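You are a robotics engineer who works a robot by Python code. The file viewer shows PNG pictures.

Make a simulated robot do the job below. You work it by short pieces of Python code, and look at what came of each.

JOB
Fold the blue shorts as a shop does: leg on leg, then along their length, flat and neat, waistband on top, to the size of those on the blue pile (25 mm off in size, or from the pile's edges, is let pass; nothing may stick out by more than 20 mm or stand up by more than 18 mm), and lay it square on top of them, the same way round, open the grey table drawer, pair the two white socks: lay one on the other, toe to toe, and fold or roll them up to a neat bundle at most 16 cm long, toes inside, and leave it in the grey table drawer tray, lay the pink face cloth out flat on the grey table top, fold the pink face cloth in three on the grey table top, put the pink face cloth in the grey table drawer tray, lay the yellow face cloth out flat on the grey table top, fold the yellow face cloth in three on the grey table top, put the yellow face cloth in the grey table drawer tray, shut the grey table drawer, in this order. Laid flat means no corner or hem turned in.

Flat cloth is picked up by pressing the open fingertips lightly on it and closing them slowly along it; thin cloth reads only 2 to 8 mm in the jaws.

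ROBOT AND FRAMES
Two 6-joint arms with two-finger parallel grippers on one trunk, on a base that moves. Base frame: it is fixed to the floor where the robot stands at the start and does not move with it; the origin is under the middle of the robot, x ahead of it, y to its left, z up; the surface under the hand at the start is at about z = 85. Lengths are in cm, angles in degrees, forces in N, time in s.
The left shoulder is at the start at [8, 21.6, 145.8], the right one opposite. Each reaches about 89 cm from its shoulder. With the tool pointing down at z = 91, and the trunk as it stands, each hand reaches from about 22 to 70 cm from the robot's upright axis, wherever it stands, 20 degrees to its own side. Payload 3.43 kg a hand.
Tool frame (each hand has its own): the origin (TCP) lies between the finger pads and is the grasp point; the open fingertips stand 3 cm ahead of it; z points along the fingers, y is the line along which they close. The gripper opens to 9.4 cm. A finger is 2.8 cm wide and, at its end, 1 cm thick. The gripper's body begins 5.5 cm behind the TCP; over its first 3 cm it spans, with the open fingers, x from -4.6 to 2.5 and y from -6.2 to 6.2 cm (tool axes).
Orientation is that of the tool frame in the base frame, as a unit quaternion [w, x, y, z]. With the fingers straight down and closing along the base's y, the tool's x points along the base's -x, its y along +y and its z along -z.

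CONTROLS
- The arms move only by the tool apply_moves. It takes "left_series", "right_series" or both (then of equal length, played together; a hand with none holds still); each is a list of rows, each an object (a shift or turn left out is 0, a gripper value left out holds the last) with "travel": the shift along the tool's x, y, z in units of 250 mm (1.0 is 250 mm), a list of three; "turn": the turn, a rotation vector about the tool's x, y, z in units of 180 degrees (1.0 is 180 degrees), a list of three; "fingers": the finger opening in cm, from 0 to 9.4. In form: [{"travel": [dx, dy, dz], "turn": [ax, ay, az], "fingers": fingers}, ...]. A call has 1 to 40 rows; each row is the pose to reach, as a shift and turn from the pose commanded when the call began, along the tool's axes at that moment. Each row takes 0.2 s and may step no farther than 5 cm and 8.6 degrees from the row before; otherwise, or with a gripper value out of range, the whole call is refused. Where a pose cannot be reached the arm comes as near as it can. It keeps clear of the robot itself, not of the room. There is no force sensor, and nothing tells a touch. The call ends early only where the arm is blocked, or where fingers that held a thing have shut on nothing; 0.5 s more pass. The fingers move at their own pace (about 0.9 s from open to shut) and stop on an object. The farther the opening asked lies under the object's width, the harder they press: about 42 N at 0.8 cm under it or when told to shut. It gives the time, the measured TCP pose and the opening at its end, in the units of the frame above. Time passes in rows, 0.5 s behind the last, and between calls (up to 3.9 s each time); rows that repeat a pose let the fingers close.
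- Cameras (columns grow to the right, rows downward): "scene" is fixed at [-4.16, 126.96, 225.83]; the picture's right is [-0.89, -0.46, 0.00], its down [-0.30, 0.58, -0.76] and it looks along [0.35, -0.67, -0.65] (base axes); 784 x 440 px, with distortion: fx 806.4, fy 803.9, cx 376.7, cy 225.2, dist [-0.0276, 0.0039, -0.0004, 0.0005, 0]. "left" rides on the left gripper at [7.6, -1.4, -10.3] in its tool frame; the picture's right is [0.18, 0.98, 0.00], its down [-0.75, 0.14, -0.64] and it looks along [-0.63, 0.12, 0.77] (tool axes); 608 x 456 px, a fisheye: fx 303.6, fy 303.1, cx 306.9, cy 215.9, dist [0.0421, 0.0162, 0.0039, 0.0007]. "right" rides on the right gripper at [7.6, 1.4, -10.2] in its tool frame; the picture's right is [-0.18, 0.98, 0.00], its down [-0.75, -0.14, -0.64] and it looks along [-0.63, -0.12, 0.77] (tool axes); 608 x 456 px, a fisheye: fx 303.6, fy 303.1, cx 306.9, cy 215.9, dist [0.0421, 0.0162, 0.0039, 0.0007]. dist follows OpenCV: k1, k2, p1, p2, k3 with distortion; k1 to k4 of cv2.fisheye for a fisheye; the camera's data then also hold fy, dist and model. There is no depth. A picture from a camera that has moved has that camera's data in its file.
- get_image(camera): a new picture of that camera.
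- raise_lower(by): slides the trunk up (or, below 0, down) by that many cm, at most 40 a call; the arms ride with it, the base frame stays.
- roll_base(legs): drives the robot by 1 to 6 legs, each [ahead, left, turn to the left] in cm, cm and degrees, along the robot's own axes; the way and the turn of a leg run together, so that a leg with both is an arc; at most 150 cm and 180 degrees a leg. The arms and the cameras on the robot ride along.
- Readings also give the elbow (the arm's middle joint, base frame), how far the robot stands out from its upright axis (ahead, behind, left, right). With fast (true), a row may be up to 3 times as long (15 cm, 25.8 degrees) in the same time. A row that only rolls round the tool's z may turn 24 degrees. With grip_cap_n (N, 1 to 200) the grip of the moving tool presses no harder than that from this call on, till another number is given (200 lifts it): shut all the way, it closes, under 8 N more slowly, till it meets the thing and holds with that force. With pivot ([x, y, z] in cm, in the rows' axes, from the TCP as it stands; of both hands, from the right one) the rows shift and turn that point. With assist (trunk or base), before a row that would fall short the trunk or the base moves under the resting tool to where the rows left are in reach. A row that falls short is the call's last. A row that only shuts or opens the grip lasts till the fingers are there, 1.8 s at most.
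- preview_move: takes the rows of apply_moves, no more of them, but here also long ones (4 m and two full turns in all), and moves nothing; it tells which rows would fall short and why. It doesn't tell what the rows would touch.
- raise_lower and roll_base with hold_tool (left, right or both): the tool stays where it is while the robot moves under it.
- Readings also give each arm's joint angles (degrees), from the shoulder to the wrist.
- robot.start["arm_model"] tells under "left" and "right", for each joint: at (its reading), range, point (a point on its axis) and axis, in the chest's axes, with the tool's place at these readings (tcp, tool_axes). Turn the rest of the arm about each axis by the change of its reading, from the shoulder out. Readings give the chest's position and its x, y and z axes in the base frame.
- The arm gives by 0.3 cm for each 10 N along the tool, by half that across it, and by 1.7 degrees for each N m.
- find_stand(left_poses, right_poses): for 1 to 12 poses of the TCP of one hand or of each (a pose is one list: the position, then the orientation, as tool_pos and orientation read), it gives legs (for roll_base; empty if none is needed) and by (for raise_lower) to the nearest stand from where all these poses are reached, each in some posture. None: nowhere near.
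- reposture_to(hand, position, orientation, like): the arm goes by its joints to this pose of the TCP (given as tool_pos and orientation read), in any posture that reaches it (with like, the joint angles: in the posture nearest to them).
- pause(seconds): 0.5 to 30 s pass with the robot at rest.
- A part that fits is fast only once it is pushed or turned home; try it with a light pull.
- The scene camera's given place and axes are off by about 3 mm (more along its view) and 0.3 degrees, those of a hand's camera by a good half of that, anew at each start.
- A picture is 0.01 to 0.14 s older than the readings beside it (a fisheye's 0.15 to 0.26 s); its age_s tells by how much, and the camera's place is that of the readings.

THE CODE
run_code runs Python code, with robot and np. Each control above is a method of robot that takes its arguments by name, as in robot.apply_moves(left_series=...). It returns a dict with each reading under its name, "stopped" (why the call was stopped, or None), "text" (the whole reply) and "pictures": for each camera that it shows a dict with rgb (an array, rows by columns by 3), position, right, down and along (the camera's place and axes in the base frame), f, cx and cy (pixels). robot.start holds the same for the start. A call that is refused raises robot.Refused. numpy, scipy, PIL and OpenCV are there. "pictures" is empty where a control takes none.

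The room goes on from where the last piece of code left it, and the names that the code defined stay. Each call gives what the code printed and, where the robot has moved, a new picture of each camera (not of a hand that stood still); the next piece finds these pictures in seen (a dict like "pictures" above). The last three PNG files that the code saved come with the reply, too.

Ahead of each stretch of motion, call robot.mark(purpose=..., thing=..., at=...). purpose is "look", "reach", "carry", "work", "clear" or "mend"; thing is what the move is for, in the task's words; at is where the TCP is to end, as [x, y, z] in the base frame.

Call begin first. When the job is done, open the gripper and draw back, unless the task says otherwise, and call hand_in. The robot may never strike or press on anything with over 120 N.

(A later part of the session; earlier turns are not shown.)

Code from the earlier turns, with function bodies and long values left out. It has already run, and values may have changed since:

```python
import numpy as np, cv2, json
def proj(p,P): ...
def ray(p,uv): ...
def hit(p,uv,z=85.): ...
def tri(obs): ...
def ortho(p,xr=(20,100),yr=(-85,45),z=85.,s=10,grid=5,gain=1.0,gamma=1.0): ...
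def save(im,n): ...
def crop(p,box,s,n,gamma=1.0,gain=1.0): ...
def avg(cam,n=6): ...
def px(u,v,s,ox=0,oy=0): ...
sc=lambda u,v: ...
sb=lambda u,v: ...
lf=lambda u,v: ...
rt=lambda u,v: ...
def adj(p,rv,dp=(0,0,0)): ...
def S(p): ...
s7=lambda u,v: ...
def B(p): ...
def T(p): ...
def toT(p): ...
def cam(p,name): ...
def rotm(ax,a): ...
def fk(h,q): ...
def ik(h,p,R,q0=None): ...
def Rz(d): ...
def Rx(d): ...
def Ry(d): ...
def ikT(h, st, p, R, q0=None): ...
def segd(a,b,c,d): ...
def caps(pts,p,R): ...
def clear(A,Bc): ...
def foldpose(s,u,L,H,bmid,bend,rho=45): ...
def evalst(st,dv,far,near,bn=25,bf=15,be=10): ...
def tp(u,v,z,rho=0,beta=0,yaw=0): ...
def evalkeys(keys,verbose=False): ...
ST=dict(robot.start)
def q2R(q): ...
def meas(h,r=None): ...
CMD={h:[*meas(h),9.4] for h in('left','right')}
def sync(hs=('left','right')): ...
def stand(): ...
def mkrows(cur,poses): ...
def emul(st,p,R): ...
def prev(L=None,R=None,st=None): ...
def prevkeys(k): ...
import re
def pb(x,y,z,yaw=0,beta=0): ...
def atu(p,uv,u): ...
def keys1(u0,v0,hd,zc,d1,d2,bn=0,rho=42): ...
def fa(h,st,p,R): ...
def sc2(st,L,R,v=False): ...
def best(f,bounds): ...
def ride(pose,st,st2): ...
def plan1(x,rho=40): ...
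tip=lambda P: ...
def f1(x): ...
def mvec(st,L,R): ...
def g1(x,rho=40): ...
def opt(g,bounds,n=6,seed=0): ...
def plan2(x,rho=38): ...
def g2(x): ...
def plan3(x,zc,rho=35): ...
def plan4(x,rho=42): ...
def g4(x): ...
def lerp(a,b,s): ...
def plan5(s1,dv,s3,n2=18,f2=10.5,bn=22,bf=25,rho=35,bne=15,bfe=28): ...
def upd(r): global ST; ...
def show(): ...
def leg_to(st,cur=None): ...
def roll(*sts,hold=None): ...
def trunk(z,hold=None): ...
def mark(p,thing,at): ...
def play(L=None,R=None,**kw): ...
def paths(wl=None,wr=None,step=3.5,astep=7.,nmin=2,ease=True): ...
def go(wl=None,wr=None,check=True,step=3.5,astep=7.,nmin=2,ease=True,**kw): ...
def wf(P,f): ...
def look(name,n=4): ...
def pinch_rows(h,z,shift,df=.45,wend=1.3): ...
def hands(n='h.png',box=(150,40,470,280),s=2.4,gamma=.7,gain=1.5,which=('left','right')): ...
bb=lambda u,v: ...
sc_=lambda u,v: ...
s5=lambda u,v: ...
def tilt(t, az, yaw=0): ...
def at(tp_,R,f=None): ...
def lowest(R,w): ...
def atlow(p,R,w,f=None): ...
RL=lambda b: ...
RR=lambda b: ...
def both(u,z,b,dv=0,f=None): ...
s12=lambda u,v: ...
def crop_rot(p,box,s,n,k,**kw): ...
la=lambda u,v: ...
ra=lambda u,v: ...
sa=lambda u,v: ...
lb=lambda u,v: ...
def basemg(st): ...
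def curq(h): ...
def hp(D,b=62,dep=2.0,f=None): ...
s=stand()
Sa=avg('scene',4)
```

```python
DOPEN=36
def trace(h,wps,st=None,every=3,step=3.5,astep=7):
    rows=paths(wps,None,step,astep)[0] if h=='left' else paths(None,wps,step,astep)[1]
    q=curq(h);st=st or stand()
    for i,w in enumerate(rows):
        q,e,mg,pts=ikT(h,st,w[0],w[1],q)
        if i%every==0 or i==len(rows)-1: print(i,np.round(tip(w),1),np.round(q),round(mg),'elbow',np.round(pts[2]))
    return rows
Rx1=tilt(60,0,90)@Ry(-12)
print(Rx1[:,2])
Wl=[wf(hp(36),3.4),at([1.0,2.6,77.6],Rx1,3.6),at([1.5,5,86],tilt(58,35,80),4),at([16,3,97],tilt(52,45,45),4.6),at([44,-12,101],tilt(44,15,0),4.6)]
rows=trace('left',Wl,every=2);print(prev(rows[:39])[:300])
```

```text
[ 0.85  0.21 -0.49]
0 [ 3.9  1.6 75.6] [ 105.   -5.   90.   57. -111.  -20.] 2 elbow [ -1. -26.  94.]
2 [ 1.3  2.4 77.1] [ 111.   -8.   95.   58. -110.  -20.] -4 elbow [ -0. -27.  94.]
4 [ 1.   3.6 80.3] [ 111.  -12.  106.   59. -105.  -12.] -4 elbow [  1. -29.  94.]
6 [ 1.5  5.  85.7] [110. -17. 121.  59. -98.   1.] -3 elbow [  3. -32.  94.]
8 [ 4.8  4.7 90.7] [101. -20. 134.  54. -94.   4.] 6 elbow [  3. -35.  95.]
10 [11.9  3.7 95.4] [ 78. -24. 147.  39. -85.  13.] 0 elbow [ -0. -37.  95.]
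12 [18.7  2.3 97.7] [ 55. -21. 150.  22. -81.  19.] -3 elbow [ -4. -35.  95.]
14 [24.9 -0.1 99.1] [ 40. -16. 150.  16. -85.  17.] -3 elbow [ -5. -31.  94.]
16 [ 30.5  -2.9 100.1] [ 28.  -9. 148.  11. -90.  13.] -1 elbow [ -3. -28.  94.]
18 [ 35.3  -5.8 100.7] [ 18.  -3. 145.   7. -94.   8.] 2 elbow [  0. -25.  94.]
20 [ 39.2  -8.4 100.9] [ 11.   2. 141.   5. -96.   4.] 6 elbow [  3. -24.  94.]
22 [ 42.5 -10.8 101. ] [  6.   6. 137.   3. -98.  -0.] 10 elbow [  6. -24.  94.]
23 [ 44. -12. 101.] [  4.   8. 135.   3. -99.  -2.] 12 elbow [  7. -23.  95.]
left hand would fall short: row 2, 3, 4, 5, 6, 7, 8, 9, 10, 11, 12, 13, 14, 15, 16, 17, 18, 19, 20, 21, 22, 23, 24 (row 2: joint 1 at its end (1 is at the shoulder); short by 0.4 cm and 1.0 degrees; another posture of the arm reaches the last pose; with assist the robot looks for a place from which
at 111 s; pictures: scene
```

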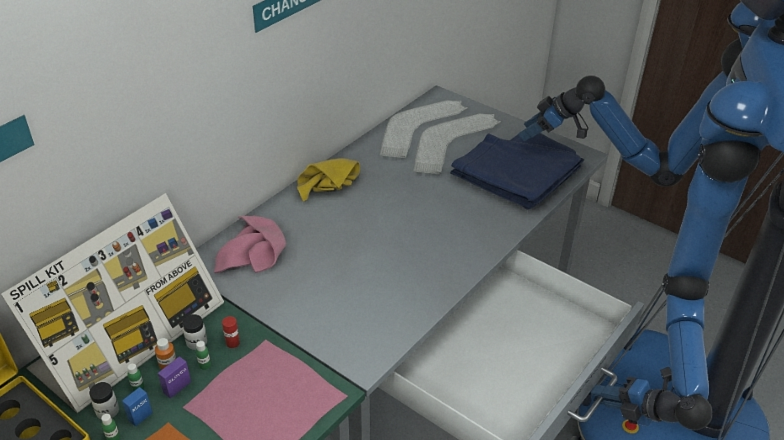

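```python
Wl=[wf(hp(36),3.4),at([1.2,4.5,78.6],tilt(48,0,90),3.6),at([1.0,11,85],tilt(44,25,85),4),at([16,18,95],tilt(44,48,45),4.6),at([38,8,100],tilt(42,35,10),4.6),at([53,-10,100],tilt(40,15,0),4.6)]
rows=trace('left',Wl,every=3,step=4);print(prev(rows[:39])[:300])
sS=(17,-47,-2,130)
print(basemg(sS))
for z,b in[(95,28),(89,18),(85.3,15)]: sc2(sS,at([91.3,-35,z],tilt(b,0))[:2],at([92.3,-65,z],tilt(b,0))[:2],v=True)
for z,b in[(91,15),(86,15)]:
    sc2(sS,at([79,-37,z],tilt(b,0))[:2],at([80,-63,z],tilt(b,0))[:2],v=True);print(fa('right',sS,*at([80,-63,z],tilt(b,0))[:2])[1][2])
P=ride(CMD['right'][:2],stand(),sS);print(tip(P),fa('right',sS,*P)[1][2]);P=ride(Wl[-1][:2],stand(),sS);print(tip(P),fa('left',sS,*P)[1][2])
```

```text
0 [ 4.   1.6 75.5] [ 104.   -5.   90.   55. -112.  -20.] 3 elbow [ -1. -26.  94.]
3 [ 1.3  4.2 78.3] [ 101.   -2.   99.   48. -115.  -13.] 0 elbow [ -2. -24.  94.]
6 [ 1.1  8.4 82.4] [  99.   -3.  108.   48. -108.    2.] 7 elbow [ -2. -24.  94.]
9 [ 2.7 13.3 87.8] [  92.   -1.  118.   43. -101.   13.] 14 elbow [ -2. -23.  94.]
12 [13.7 17.7 94.1] [ 69.   3. 126.  26. -92.  21.] 21 elbow [ -0. -21.  94.]
15 [24.6 15.9 97.7] [ 51.   9. 127.  16. -94.  15.] 20 elbow [  3. -18.  95.]
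18 [34.8 10.2 99.8] [ 34.  13. 126.   8. -97.   7.] 18 elbow [  7. -17.  96.]
21 [ 42.4   4.3 100. ] [ 22.  16. 122.   5. -97.   2.] 18 elbow [ 10. -18.  96.]
24 [ 47.8  -2.1 100. ] [ 13.  18. 119.   4. -97.   0.] 18 elbow [ 12. -19.  97.]
27 [ 51.8  -8.  100. ] [  5.  21. 116.   2. -96.  -1.] 19 elbow [ 14. -21.  97.]
28 [ 53. -10. 100.] [  2.  21. 115.   2. -96.  -2.] 19 elbow [ 15. -21.  98.]
every row is in reach
3.8019696465114925
{'reach': 23, 'yawin': 46, 'yawout': 115, 'el': 68, 'wr': 25, 'sh': 105} {'reach': 19, 'yawin': 48, 'yawout': 113, 'el': 73, 'wr': 28, 'sh': 108} base 3.8 clr 18.0
{'reach': 13, 'yawin': 47, 'yawout': 114, 'el': 84, 'wr': 27, 'sh': 109} {'reach': 9, 'yawin': 48, 'yawout': 113, 'el': 92, 'wr': 31, 'sh': 113} base 3.8 clr 18.0
{'reach': 9, 'yawin': 47, 'yawout': 114, 'el': 94, 'wr': 31, 'sh': 111} {'reach': 5, 'yawin': 48, 'yawout': 113, 'el': 103, 'wr': 36, 'sh': 116} base 3.8 clr 18.0
{'reach': 34, 'yawin': 43, 'yawout': 118, 'el': 51, 'wr': 7, 'sh': 93} {'reach': 32, 'yawin': 45, 'yawout': 116, 'el': 55, 'wr': 8, 'sh': 95} base 3.8 clr 14.0
[ 45.11 -66.38 100.26]
{'reach': 31, 'yawin': 43, 'yawout': 118, 'el': 56, 'wr': 14, 'sh': 90} {'reach': 28, 'yawin': 45, 'yawout': 116, 'el': 60, 'wr': 16, 'sh': 93} base 3.8 clr 14.0
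[ 43.59 -66.56  99.24]
[ 74.35 -65.3   98.91] [ 34.95 -67.53  95.21]
[ 82.18 -26.18  99.97] [ 42.43 -25.66  97.63]
at 111 s; pictures: scene
```

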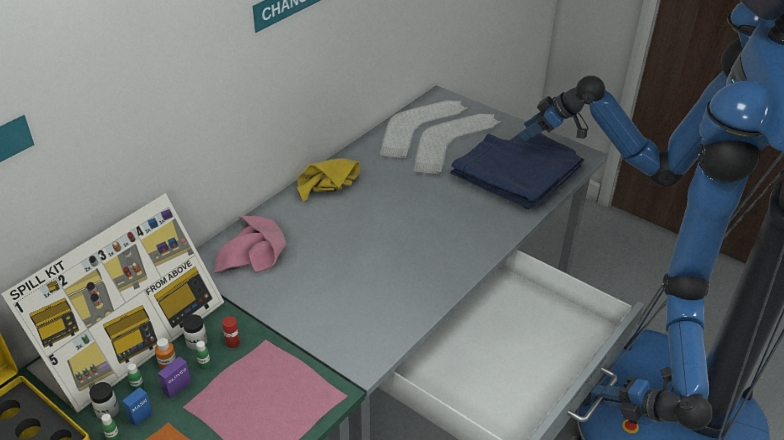

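```python
mark('clear','grey table drawer',[51,-10,102])
P=hp(36);play([(P[0],P[1],3.4)],grip_cap_n=200)
go(Wl[1:],None,step=4)
mark('reach','white socks',[90,-35,94])
roll(sS);show()
go([at([90.5,-35,91],tilt(21,0),4.8)],[at([91.5,-65,91],tilt(21,0),4.8)],step=3.5);show()
Lc=look('left',4);Rc=look('right',4)
a=ortho(Lc,xr=(72,106),yr=(-52,-26),z=85.3,s=26,grid=2,gamma=1,gain=1.4);b=ortho(Rc,xr=(72,106),yr=(-76,-50),z=85.3,s=26,grid=2,gamma=1,gain=1.4)
save(np.hstack([a,b]),'a.png')
```

```text
stand [ 17.  -47.6  -2.1 130. ] t 121.2
left tip [ 82.28 -26.47 100.04] cmd [ 82.28 -26.47 100.04] z [ 0.64 -0.02 -0.77] w 4.58 q [2.7, 21.7, 0.0, 114.3, 1.5, -95.9, -1.8]
right tip [ 74.26 -65.55  98.98] cmd [ 74.26 -65.55  98.98] z [ 0.67 -0.03 -0.75] w 4.64 q [-9.6, 11.9, 0.0, 126.2, -6.7, -96.7, 6.5]
stand [ 17.1 -47.6  -2.1 130. ] t 123.2
left tip [ 90.53 -34.97  91.03] cmd [ 90.5 -35.   91. ] z [ 0.36 -0.   -0.93] w 4.88 q [-6.5, 40.2, 0.0, 71.3, -3.1, -90.7, 8.5]
right tip [ 91.55 -64.95  90.96] cmd [ 91.5 -65.   91. ] z [ 0.36  0.   -0.93] w 4.64 q [-6.5, 44.6, 0.0, 63.1, -1.3, -86.9, 3.8]
at 123 s; pictures: scene, right, left, a.png
```

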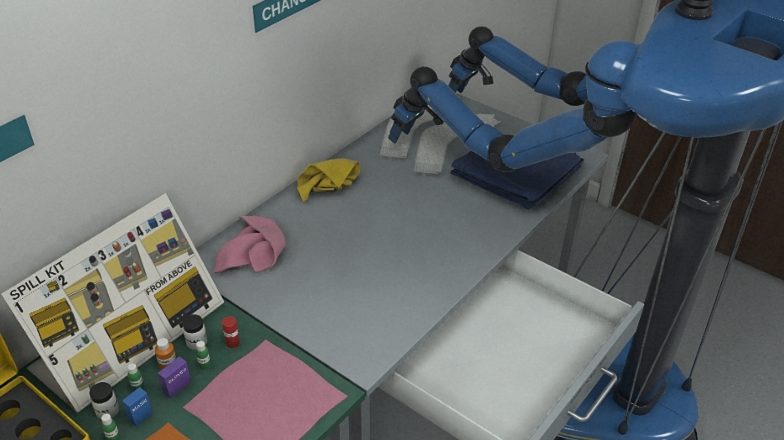

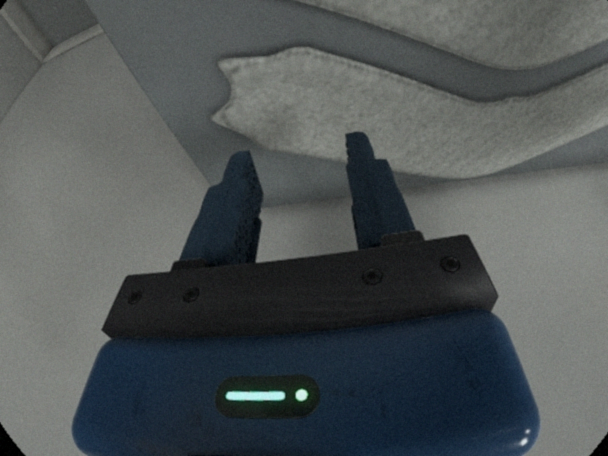

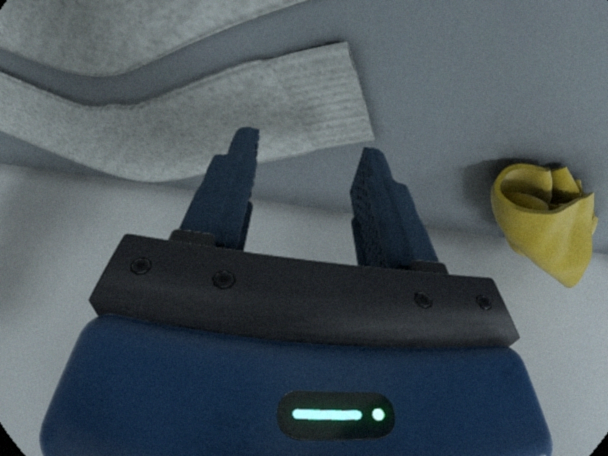

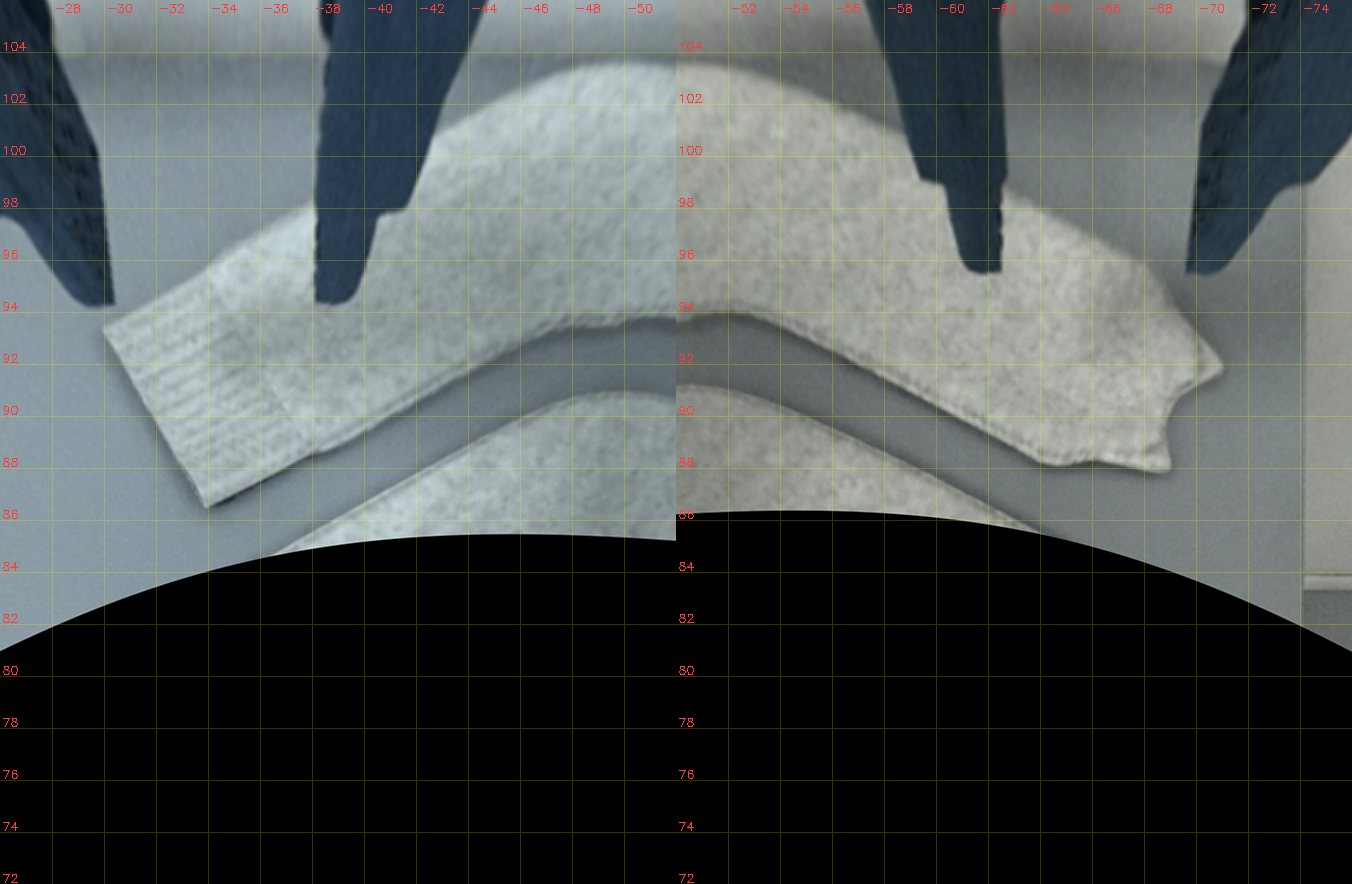

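```python
RA=tilt(15.5,28);RB=tilt(16,-28)
def lowc(p,R,f=None):
    # p: place of the lowest point on the jaws' centre plane
    c=min([R@np.array([x,0,0]) for x in(-1.4,1.4)],key=lambda a:a[2]) if abs(R[2,0])>.02 else np.zeros(3)
    return at(np.asarray(p,float)-c,R,f)
mark('reach','white socks',[92,-36,88.2])
go([lowc([91.7,-36.1,87],RA),lowc([91.7,-36.1,85.05],RA)],[lowc([92.2,-64.6,87],RB,4.9),lowc([92.2,-64.6,85.05],RB)],step=1.6);show()
```

```text
stand [ 17.1 -47.6  -2.1 130. ] t 125.4
left tip [ 93.02 -35.49  85.62] cmd [ 92.89 -35.47  85.42] z [ 0.24  0.13 -0.96] w 4.76 q [-8.9, 53.1, 0.0, 38.2, -10.1, -79.2, 40.3]
right tip [ 93.46 -65.21  85.61] cmd [ 93.39 -65.23  85.44] z [ 0.25 -0.13 -0.96] w 4.94 q [-8.8, 58.5, 0.0, 27.1, -9.6, -72.3, 36.5]
at 125 s; pictures: scene, right, left
```

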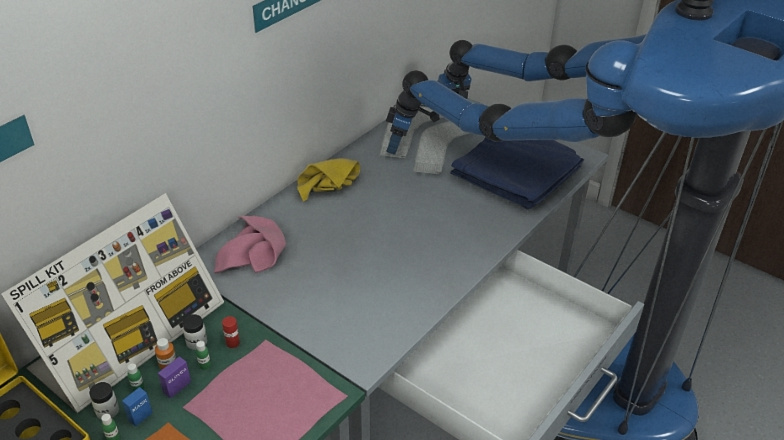

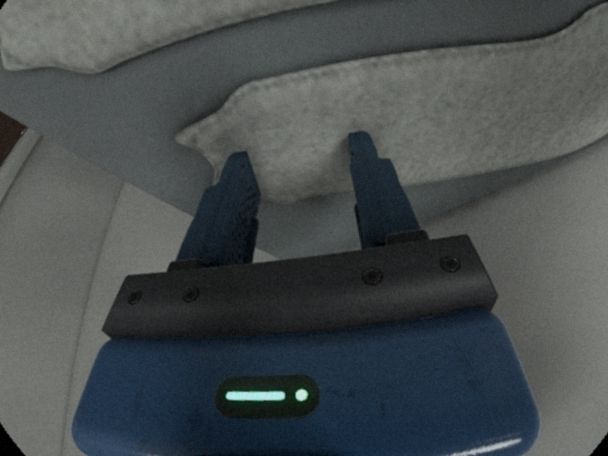

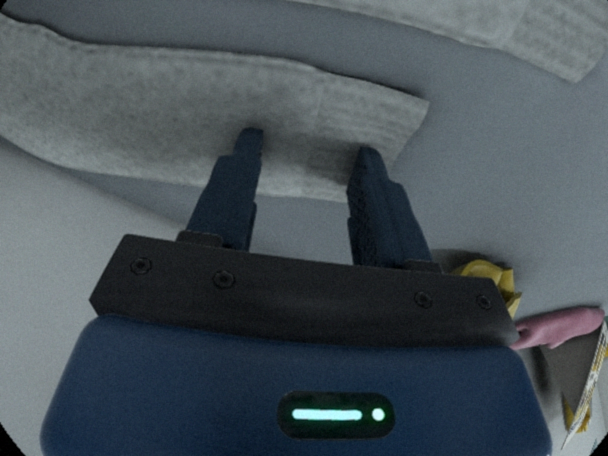

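```python
def pinch_rows(h,z,shift,df=.45,wend=1.3):
    p,R,w=CMD[h];t=tip((p,R));ws=list(np.arange(w-df,wend,-df))+[0,0,0]
    rows=[];prevw=w
    for x in ws:
        tt=t+np.asarray(shift,float)*(w-max((prevw+max(x,prevw-2*df))/2,.5))/2
        if z is not None: tt[2]=z
        rows.append((tt-3*R[:,2],R,float(x)));prevw=x
    return rows
def padto(a,b):
    n=max(len(a),len(b));return a+[a[-1]]*(n-len(a)),b+[b[-1]]*(n-len(b))
L,R=padto(pinch_rows('left',85.35,[.47,-.88,0]),pinch_rows('right',85.36,[.47,.88,0]))
play(L,R);show();hands(box=(60,0,560,260),s=1.6,gamma=1,gain=1.6)
```

```text
stand [ 17.1 -47.6  -2.1 130. ] t 127.2
left tip [ 93.68 -36.65  85.62] cmd [ 93.9  -37.36  85.35] z [ 0.24  0.12 -0.96] w 1.6 q [-9.7, 56.6, 0.0, 31.3, -10.1, -75.9, 41.5]
right tip [ 93.86 -64.09  85.62] cmd [ 94.42 -63.3   85.36] z [ 0.24 -0.13 -0.96] w 1.66 q [-9.6, 66.1, 0.0, 11.3, -10.1, -64.6, 38.7]
at 127 s; pictures: scene, right, left, h.png
```

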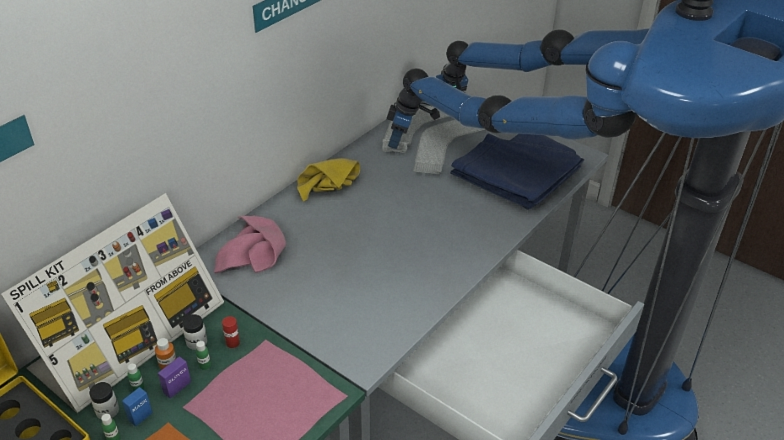

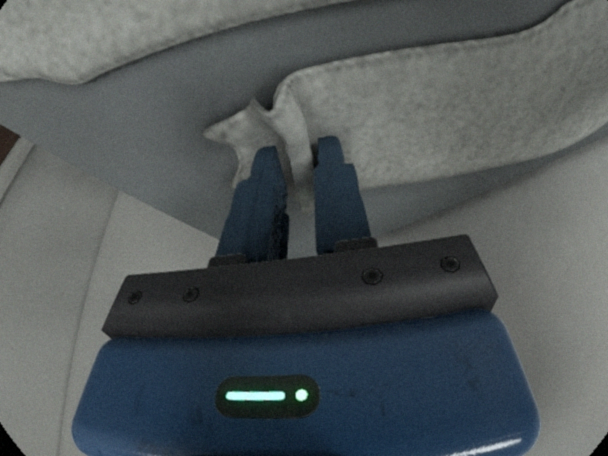

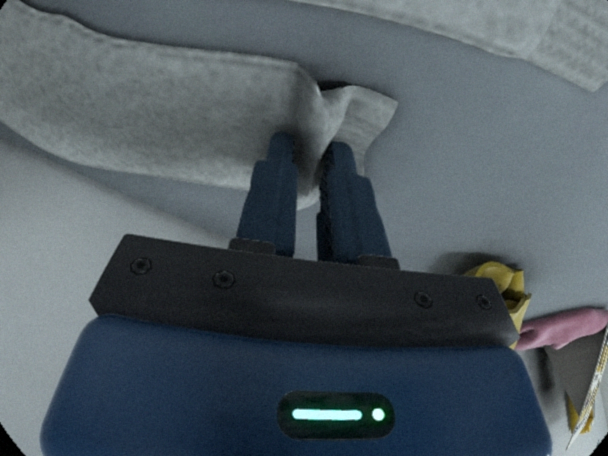

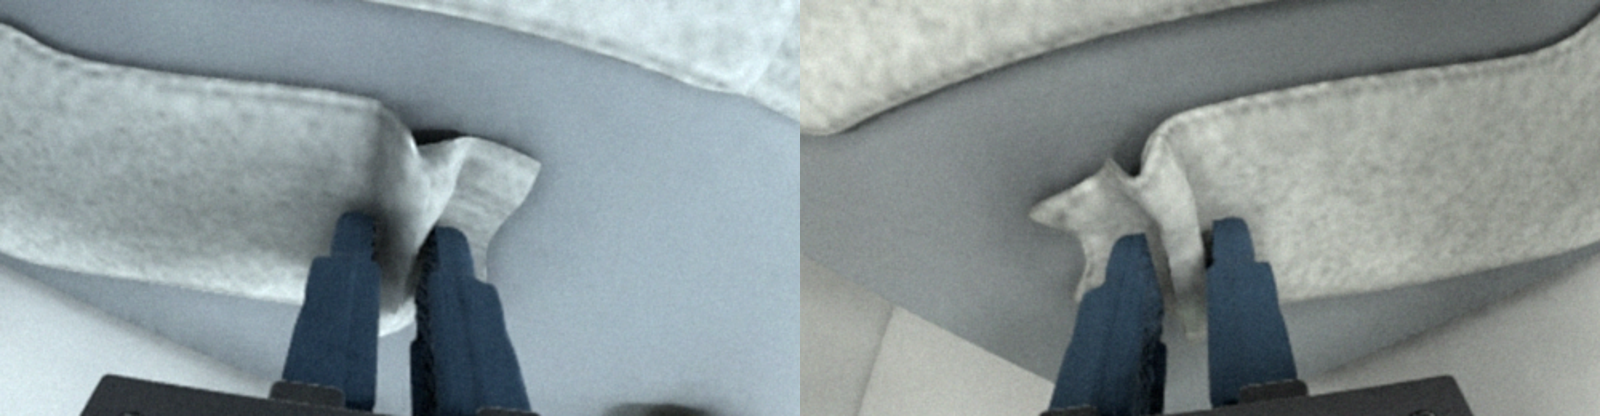

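```python
tl=np.array([93.7,-36.8,85.6]);tr=np.array([94.0,-63.9,85.6])
mark('carry','white socks',[81,-37,89])
go([at(tl+[-.3,0,1.5],RA),at(tl+[-2.5,0,5.5],RA),at(tl+[-7,0,6],tilt(18,25,3))],[at(tr+[-.3,0,1.5],RB),at(tr+[-2.5,0,5.5],RB),at(tr+[-7,0,6],tilt(18,-25,-3))],step=1.5);show()
hands(box=(0,0,608,300),s=1.3,gamma=1,gain=1.6)
crop(avg('scene',4),(360,60,540,200),7,'a.png',gamma=1,gain=1.5)
```

```text
stand [ 17.1 -47.6  -2.1 130. ] t 129.4
left tip [ 86.42 -36.2   91.56] cmd [ 86.7 -36.8  91.6] z [ 0.28  0.13 -0.95] w 1.6 q [-11.2, 38.2, 0.0, 76.8, -11.4, -100.4, 38.0]
right tip [ 86.44 -64.76  91.61] cmd [ 87.  -63.9  91.6] z [ 0.28 -0.13 -0.95] w 1.64 q [-10.1, 39.8, 0.0, 74.1, -9.9, -98.7, 33.1]
at 129 s; pictures: scene, right, left, h.png, a.png
```

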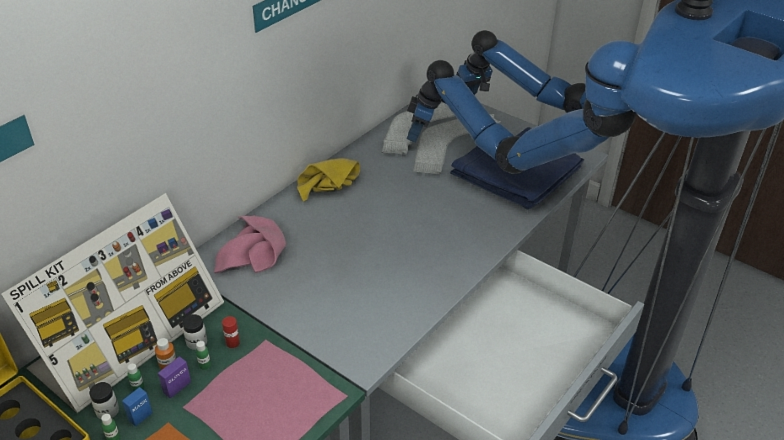

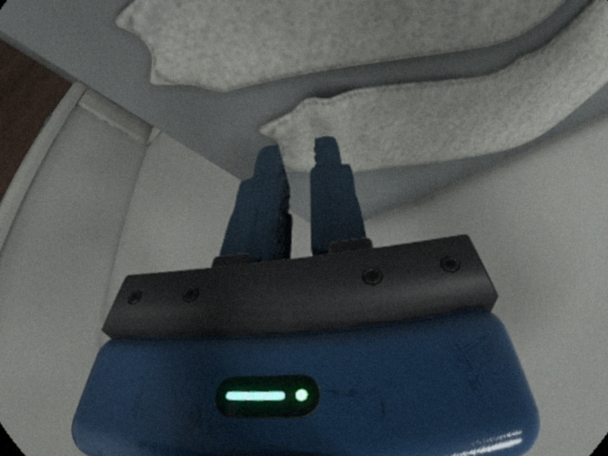

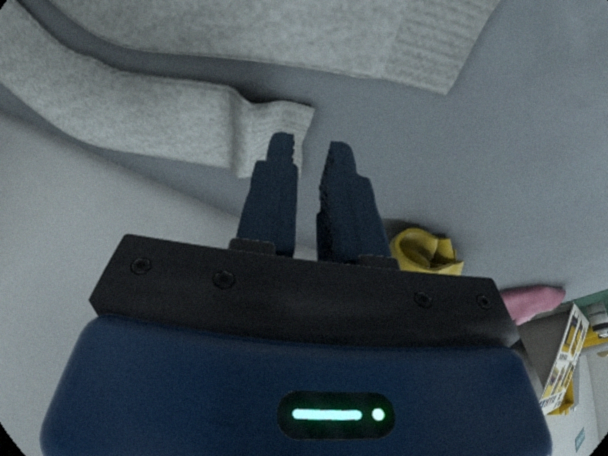

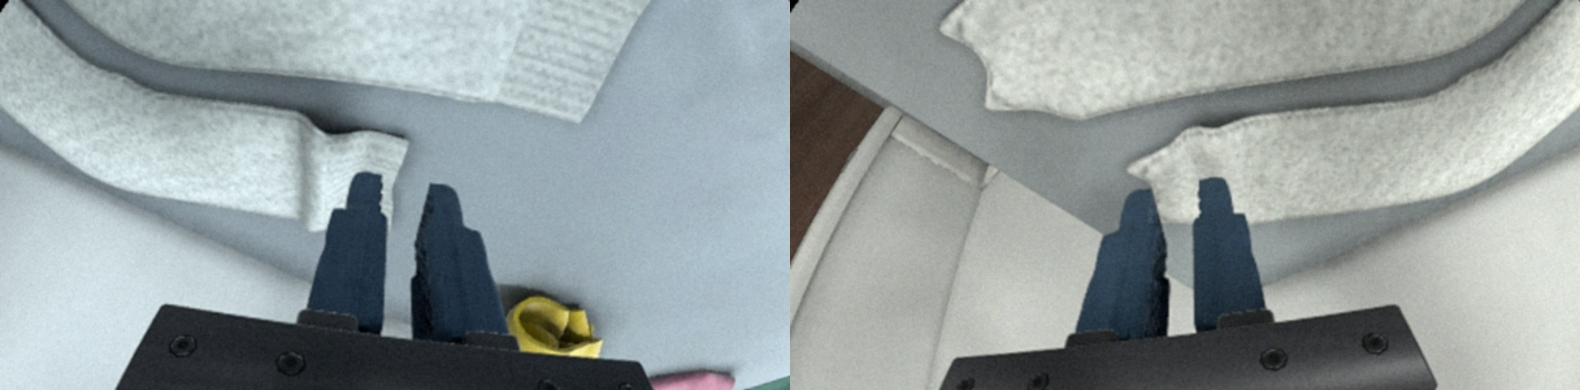

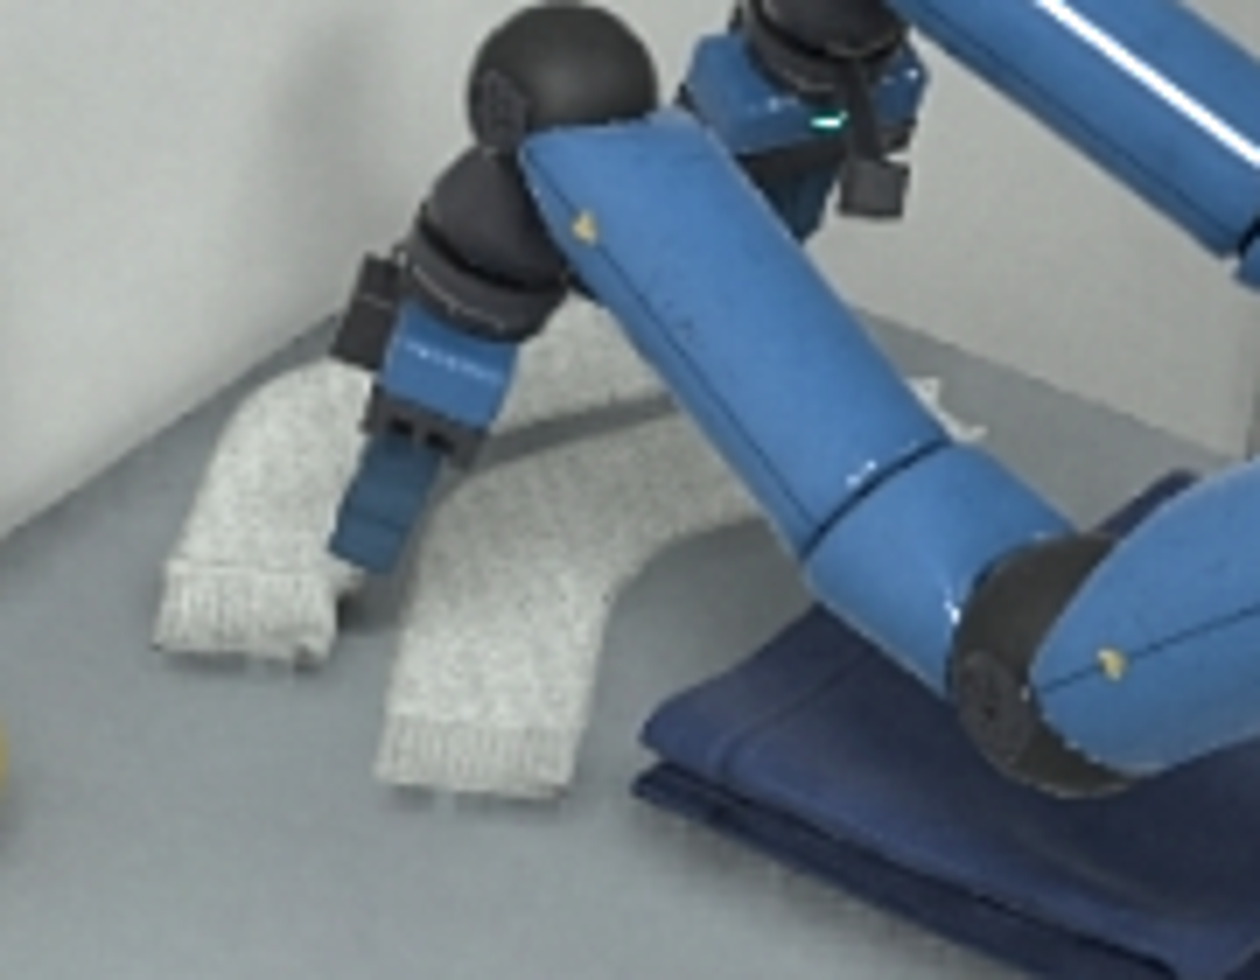

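```python
print(ST['text'][:400])
sync();CMD['left'][2]=1.6;CMD['right'][2]=1.65
_play=play
def play(L=None,R=None,check=True,**kw):
    if check:
        k_=max(1,int(np.ceil(len(L or R)/39)))
        t=prev(L and (L[::k_]+L[-1:]),R and (R[::k_]+R[-1:]))
        if 'every row is in reach' not in t: raise RuntimeError(t)
    r=_play(L,R,**kw)
    head=r['text'].split('t: ')[0]
    extra=[l for l in r['text'].split('\n') if not re.match(r'(t|left_|right_|trunk|robot x|stands|chest)',l)]
    if extra: print('NOTE',extra)
    return r
def go(wl=None,wr=None,check=True,step=3.5,astep=7.,nmin=2,ease=True,**kw):
    L,R=paths(wl,wr,step,astep,nmin,ease);return play(L,R,check,**kw)
Lc=look('left',4);Rc=look('right',4)
a=ortho(Lc,xr=(78,106),yr=(-52,-26),z=85.5,s=26,grid=2,gamma=1,gain=1.4);b=ortho(Rc,xr=(78,106),yr=(-76,-50),z=85.5,s=26,grid=2,gamma=1,gain=1.4)
save(np.hstack([a,b]),'a.png')
```

```text
t: 129.4
left_tool_pos: [76.47, -53.05, 94.41]
left_orientation: [0.157, -0.14, 0.977, 0.014]
left_gripper_width: 1.6
left_joint angles: [-11.2, 38.2, 0.0, 76.8, -11.4, -100.4, 38.0]
left_elbow: [42.8, -41.6, 103.8]
right_tool_pos: [70.92, -80.26, 94.47]
right_orientation: [0.148, 0.335, 0.929, -0.047]
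right_gripper_width: 1.64
right_joint angles: [-10.1, 39.8, 0.0, 74.1, -9.9, -98.7, 33.1]
right_
at 129 s; pictures: a.png
```

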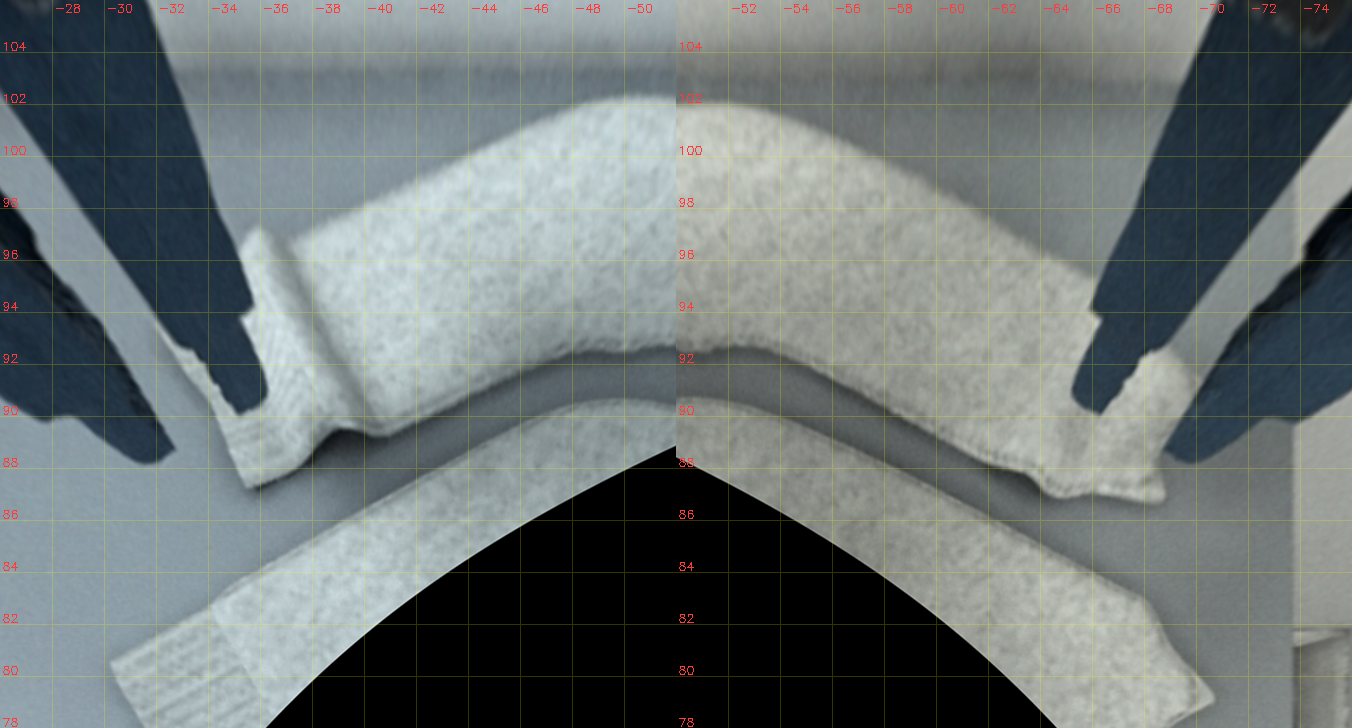

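```python
RB=tilt(18,-26)
mark('mend','white socks',[92,-36,88.2])
go([lowc([90.5,-36.7,89.5],RA,4.1),lowc([91.8,-36.8,87.3],RA),lowc([91.8,-36.8,85.0],RA)],[lowc([90,-64.6,89.5],RB,4.9),lowc([91.1,-64.6,87.3],RB),lowc([91.1,-64.6,85.0],RB)],step=1.8);show()
L,R=padto(pinch_rows('left',None,[.47,-.88,0]),pinch_rows('right',None,[.44,.9,0]))
play(L,R);show();hands(box=(60,0,560,260),s=1.6,gamma=1,gain=1.6)
```

```text
NOTE ["left joints allow a turn about the tool's z of: [210.0, -130.0]", "right joints allow a turn about the tool's z of: [130.0, -200.0]"]
stand [ 17.1 -47.6  -2.1 130. ] t 131.3
left tip [ 93.06 -36.18  85.64] cmd [ 92.99 -36.17  85.37] z [ 0.23  0.13 -0.96] w 4.1 q [-9.5, 54.0, 0.0, 36.4, -10.1, -78.6, 41.2]
right tip [ 92.29 -65.16  85.66] cmd [ 92.3  -65.18  85.43] z [ 0.28 -0.13 -0.95] w 4.88 q [-9.0, 50.5, 0.0, 42.7, -9.6, -77.8, 33.2]
NOTE ["left joints allow a turn about the tool's z of: [210.0, -120.0]", "right joints allow a turn about the tool's z of: [130.0, -200.0]"]
stand [ 17.1 -47.6  -2.1 130. ] t 133.6
left tip [ 93.92 -37.67  85.65] cmd [ 93.84 -37.75  85.37] z [ 0.24  0.13 -0.96] w 0.46 q [-10.6, 59.5, 0.0, 25.3, -10.5, -73.2, 43.1]
right tip [ 93.24 -63.24  85.65] cmd [ 93.26 -63.2   85.43] z [ 0.28 -0.14 -0.95] w 0.44 q [-10.7, 54.8, 0.0, 34.2, -10.5, -73.9, 36.0]
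at 134 s; pictures: scene, right, left, h.png
```

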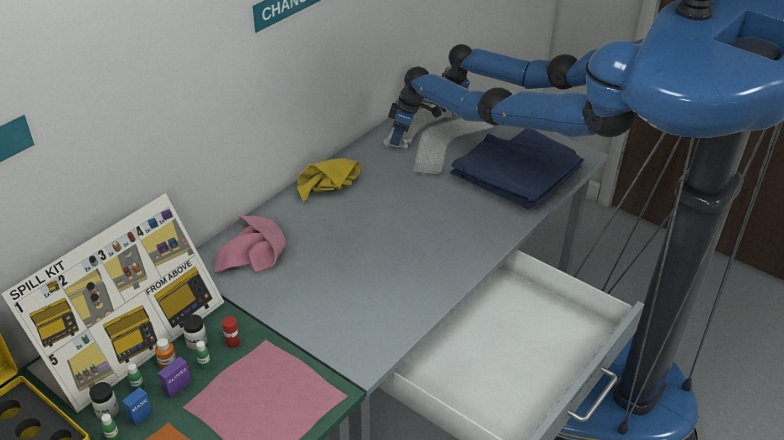

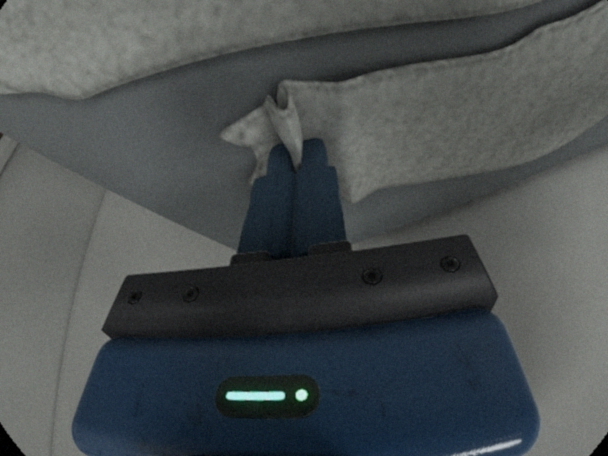

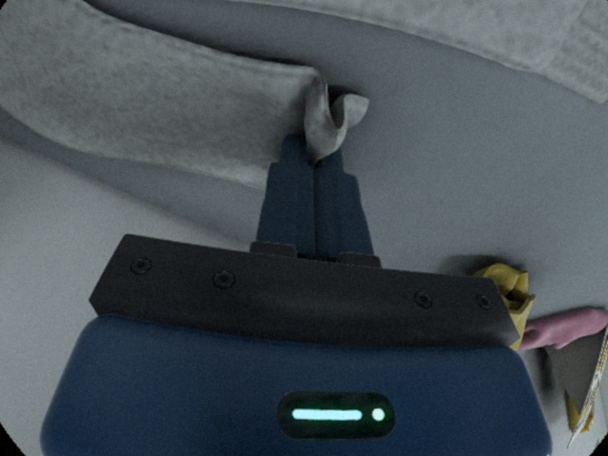

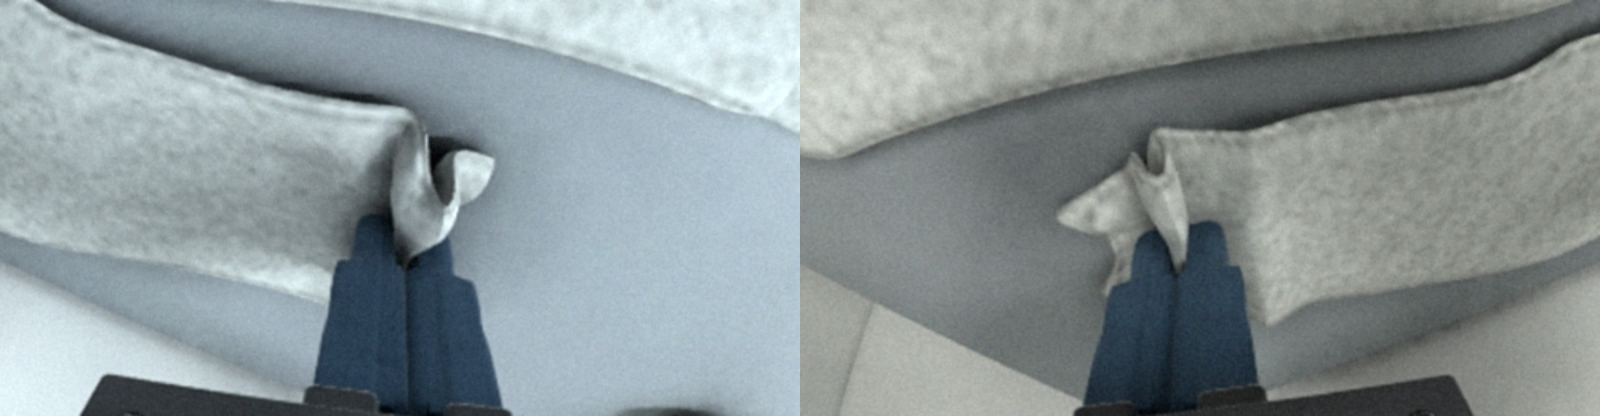

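```python
def play(L=None,R=None,check=True,**kw):
    if check:
        k_=max(1,int(np.ceil(len(L or R)/39)))
        t=prev(L and (L[::k_]+L[-1:]),R and (R[::k_]+R[-1:]))
        if 'every row is in reach' not in t: raise RuntimeError(t)
    r=_play(L,R,**kw)
    extra=[l for l in r['text'].split('\n') if not re.match(r'(t:|left_|right_|trunk|robot x|stands|chest|left joints|right joints)',l)]
    if extra: print('NOTE',extra)
    return r
tl=np.array([93.9,-37.7,85.65]);tr=np.array([93.25,-63.25,85.65])
RA2=tilt(19,22,6);RB2=tilt(20,-21,-5)
mark('carry','white socks',[81,-38,89])
go([at(tl+[-.3,0,1.5],RA),at(tl+[-2.5,0,5.5],RA2),at(tl+[-8,0,6],RA2),at(tl+[-11,0,3.2],RA2)],[at(tr+[-.3,0,1.5],RB),at(tr+[-2.4,0,5.5],RB2),at(tr+[-7.6,0,6],RB2),at(tr+[-10.4,0,3.2],RB2)],step=1.5);show()
Lc=look('left',3);Rc=look('right',3);Sx=look('scene',4)
a=ortho(Lc,xr=(70,98),yr=(-52,-26),z=85.5,s=26,grid=2,gamma=1,gain=1.4);b=ortho(Rc,xr=(70,98),yr=(-76,-50),z=85.5,s=26,grid=2,gamma=1,gain=1.4)
save(np.hstack([a,b]),'b.png');crop(Sx,(380,60,560,200),7,'a.png',gamma=1,gain=1.5)
```

```text
stand [ 17.1 -47.6  -2.1 130. ] t 136.8
left tip [ 83.02 -37.73  88.85] cmd [ 82.9  -37.7   88.85] z [ 0.3   0.12 -0.95] w 0.44 q [-13.6, 31.3, 0.0, 83.8, -11.6, -99.9, 40.8]
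right tip [ 82.82 -63.3   88.81] cmd [ 82.85 -63.25  88.85] z [ 0.33 -0.12 -0.94] w 0.44 q [-12.1, 30.6, 0.0, 84.5, -10.0, -97.2, 32.8]
at 137 s; pictures: scene, right, left, b.png, a.png
```

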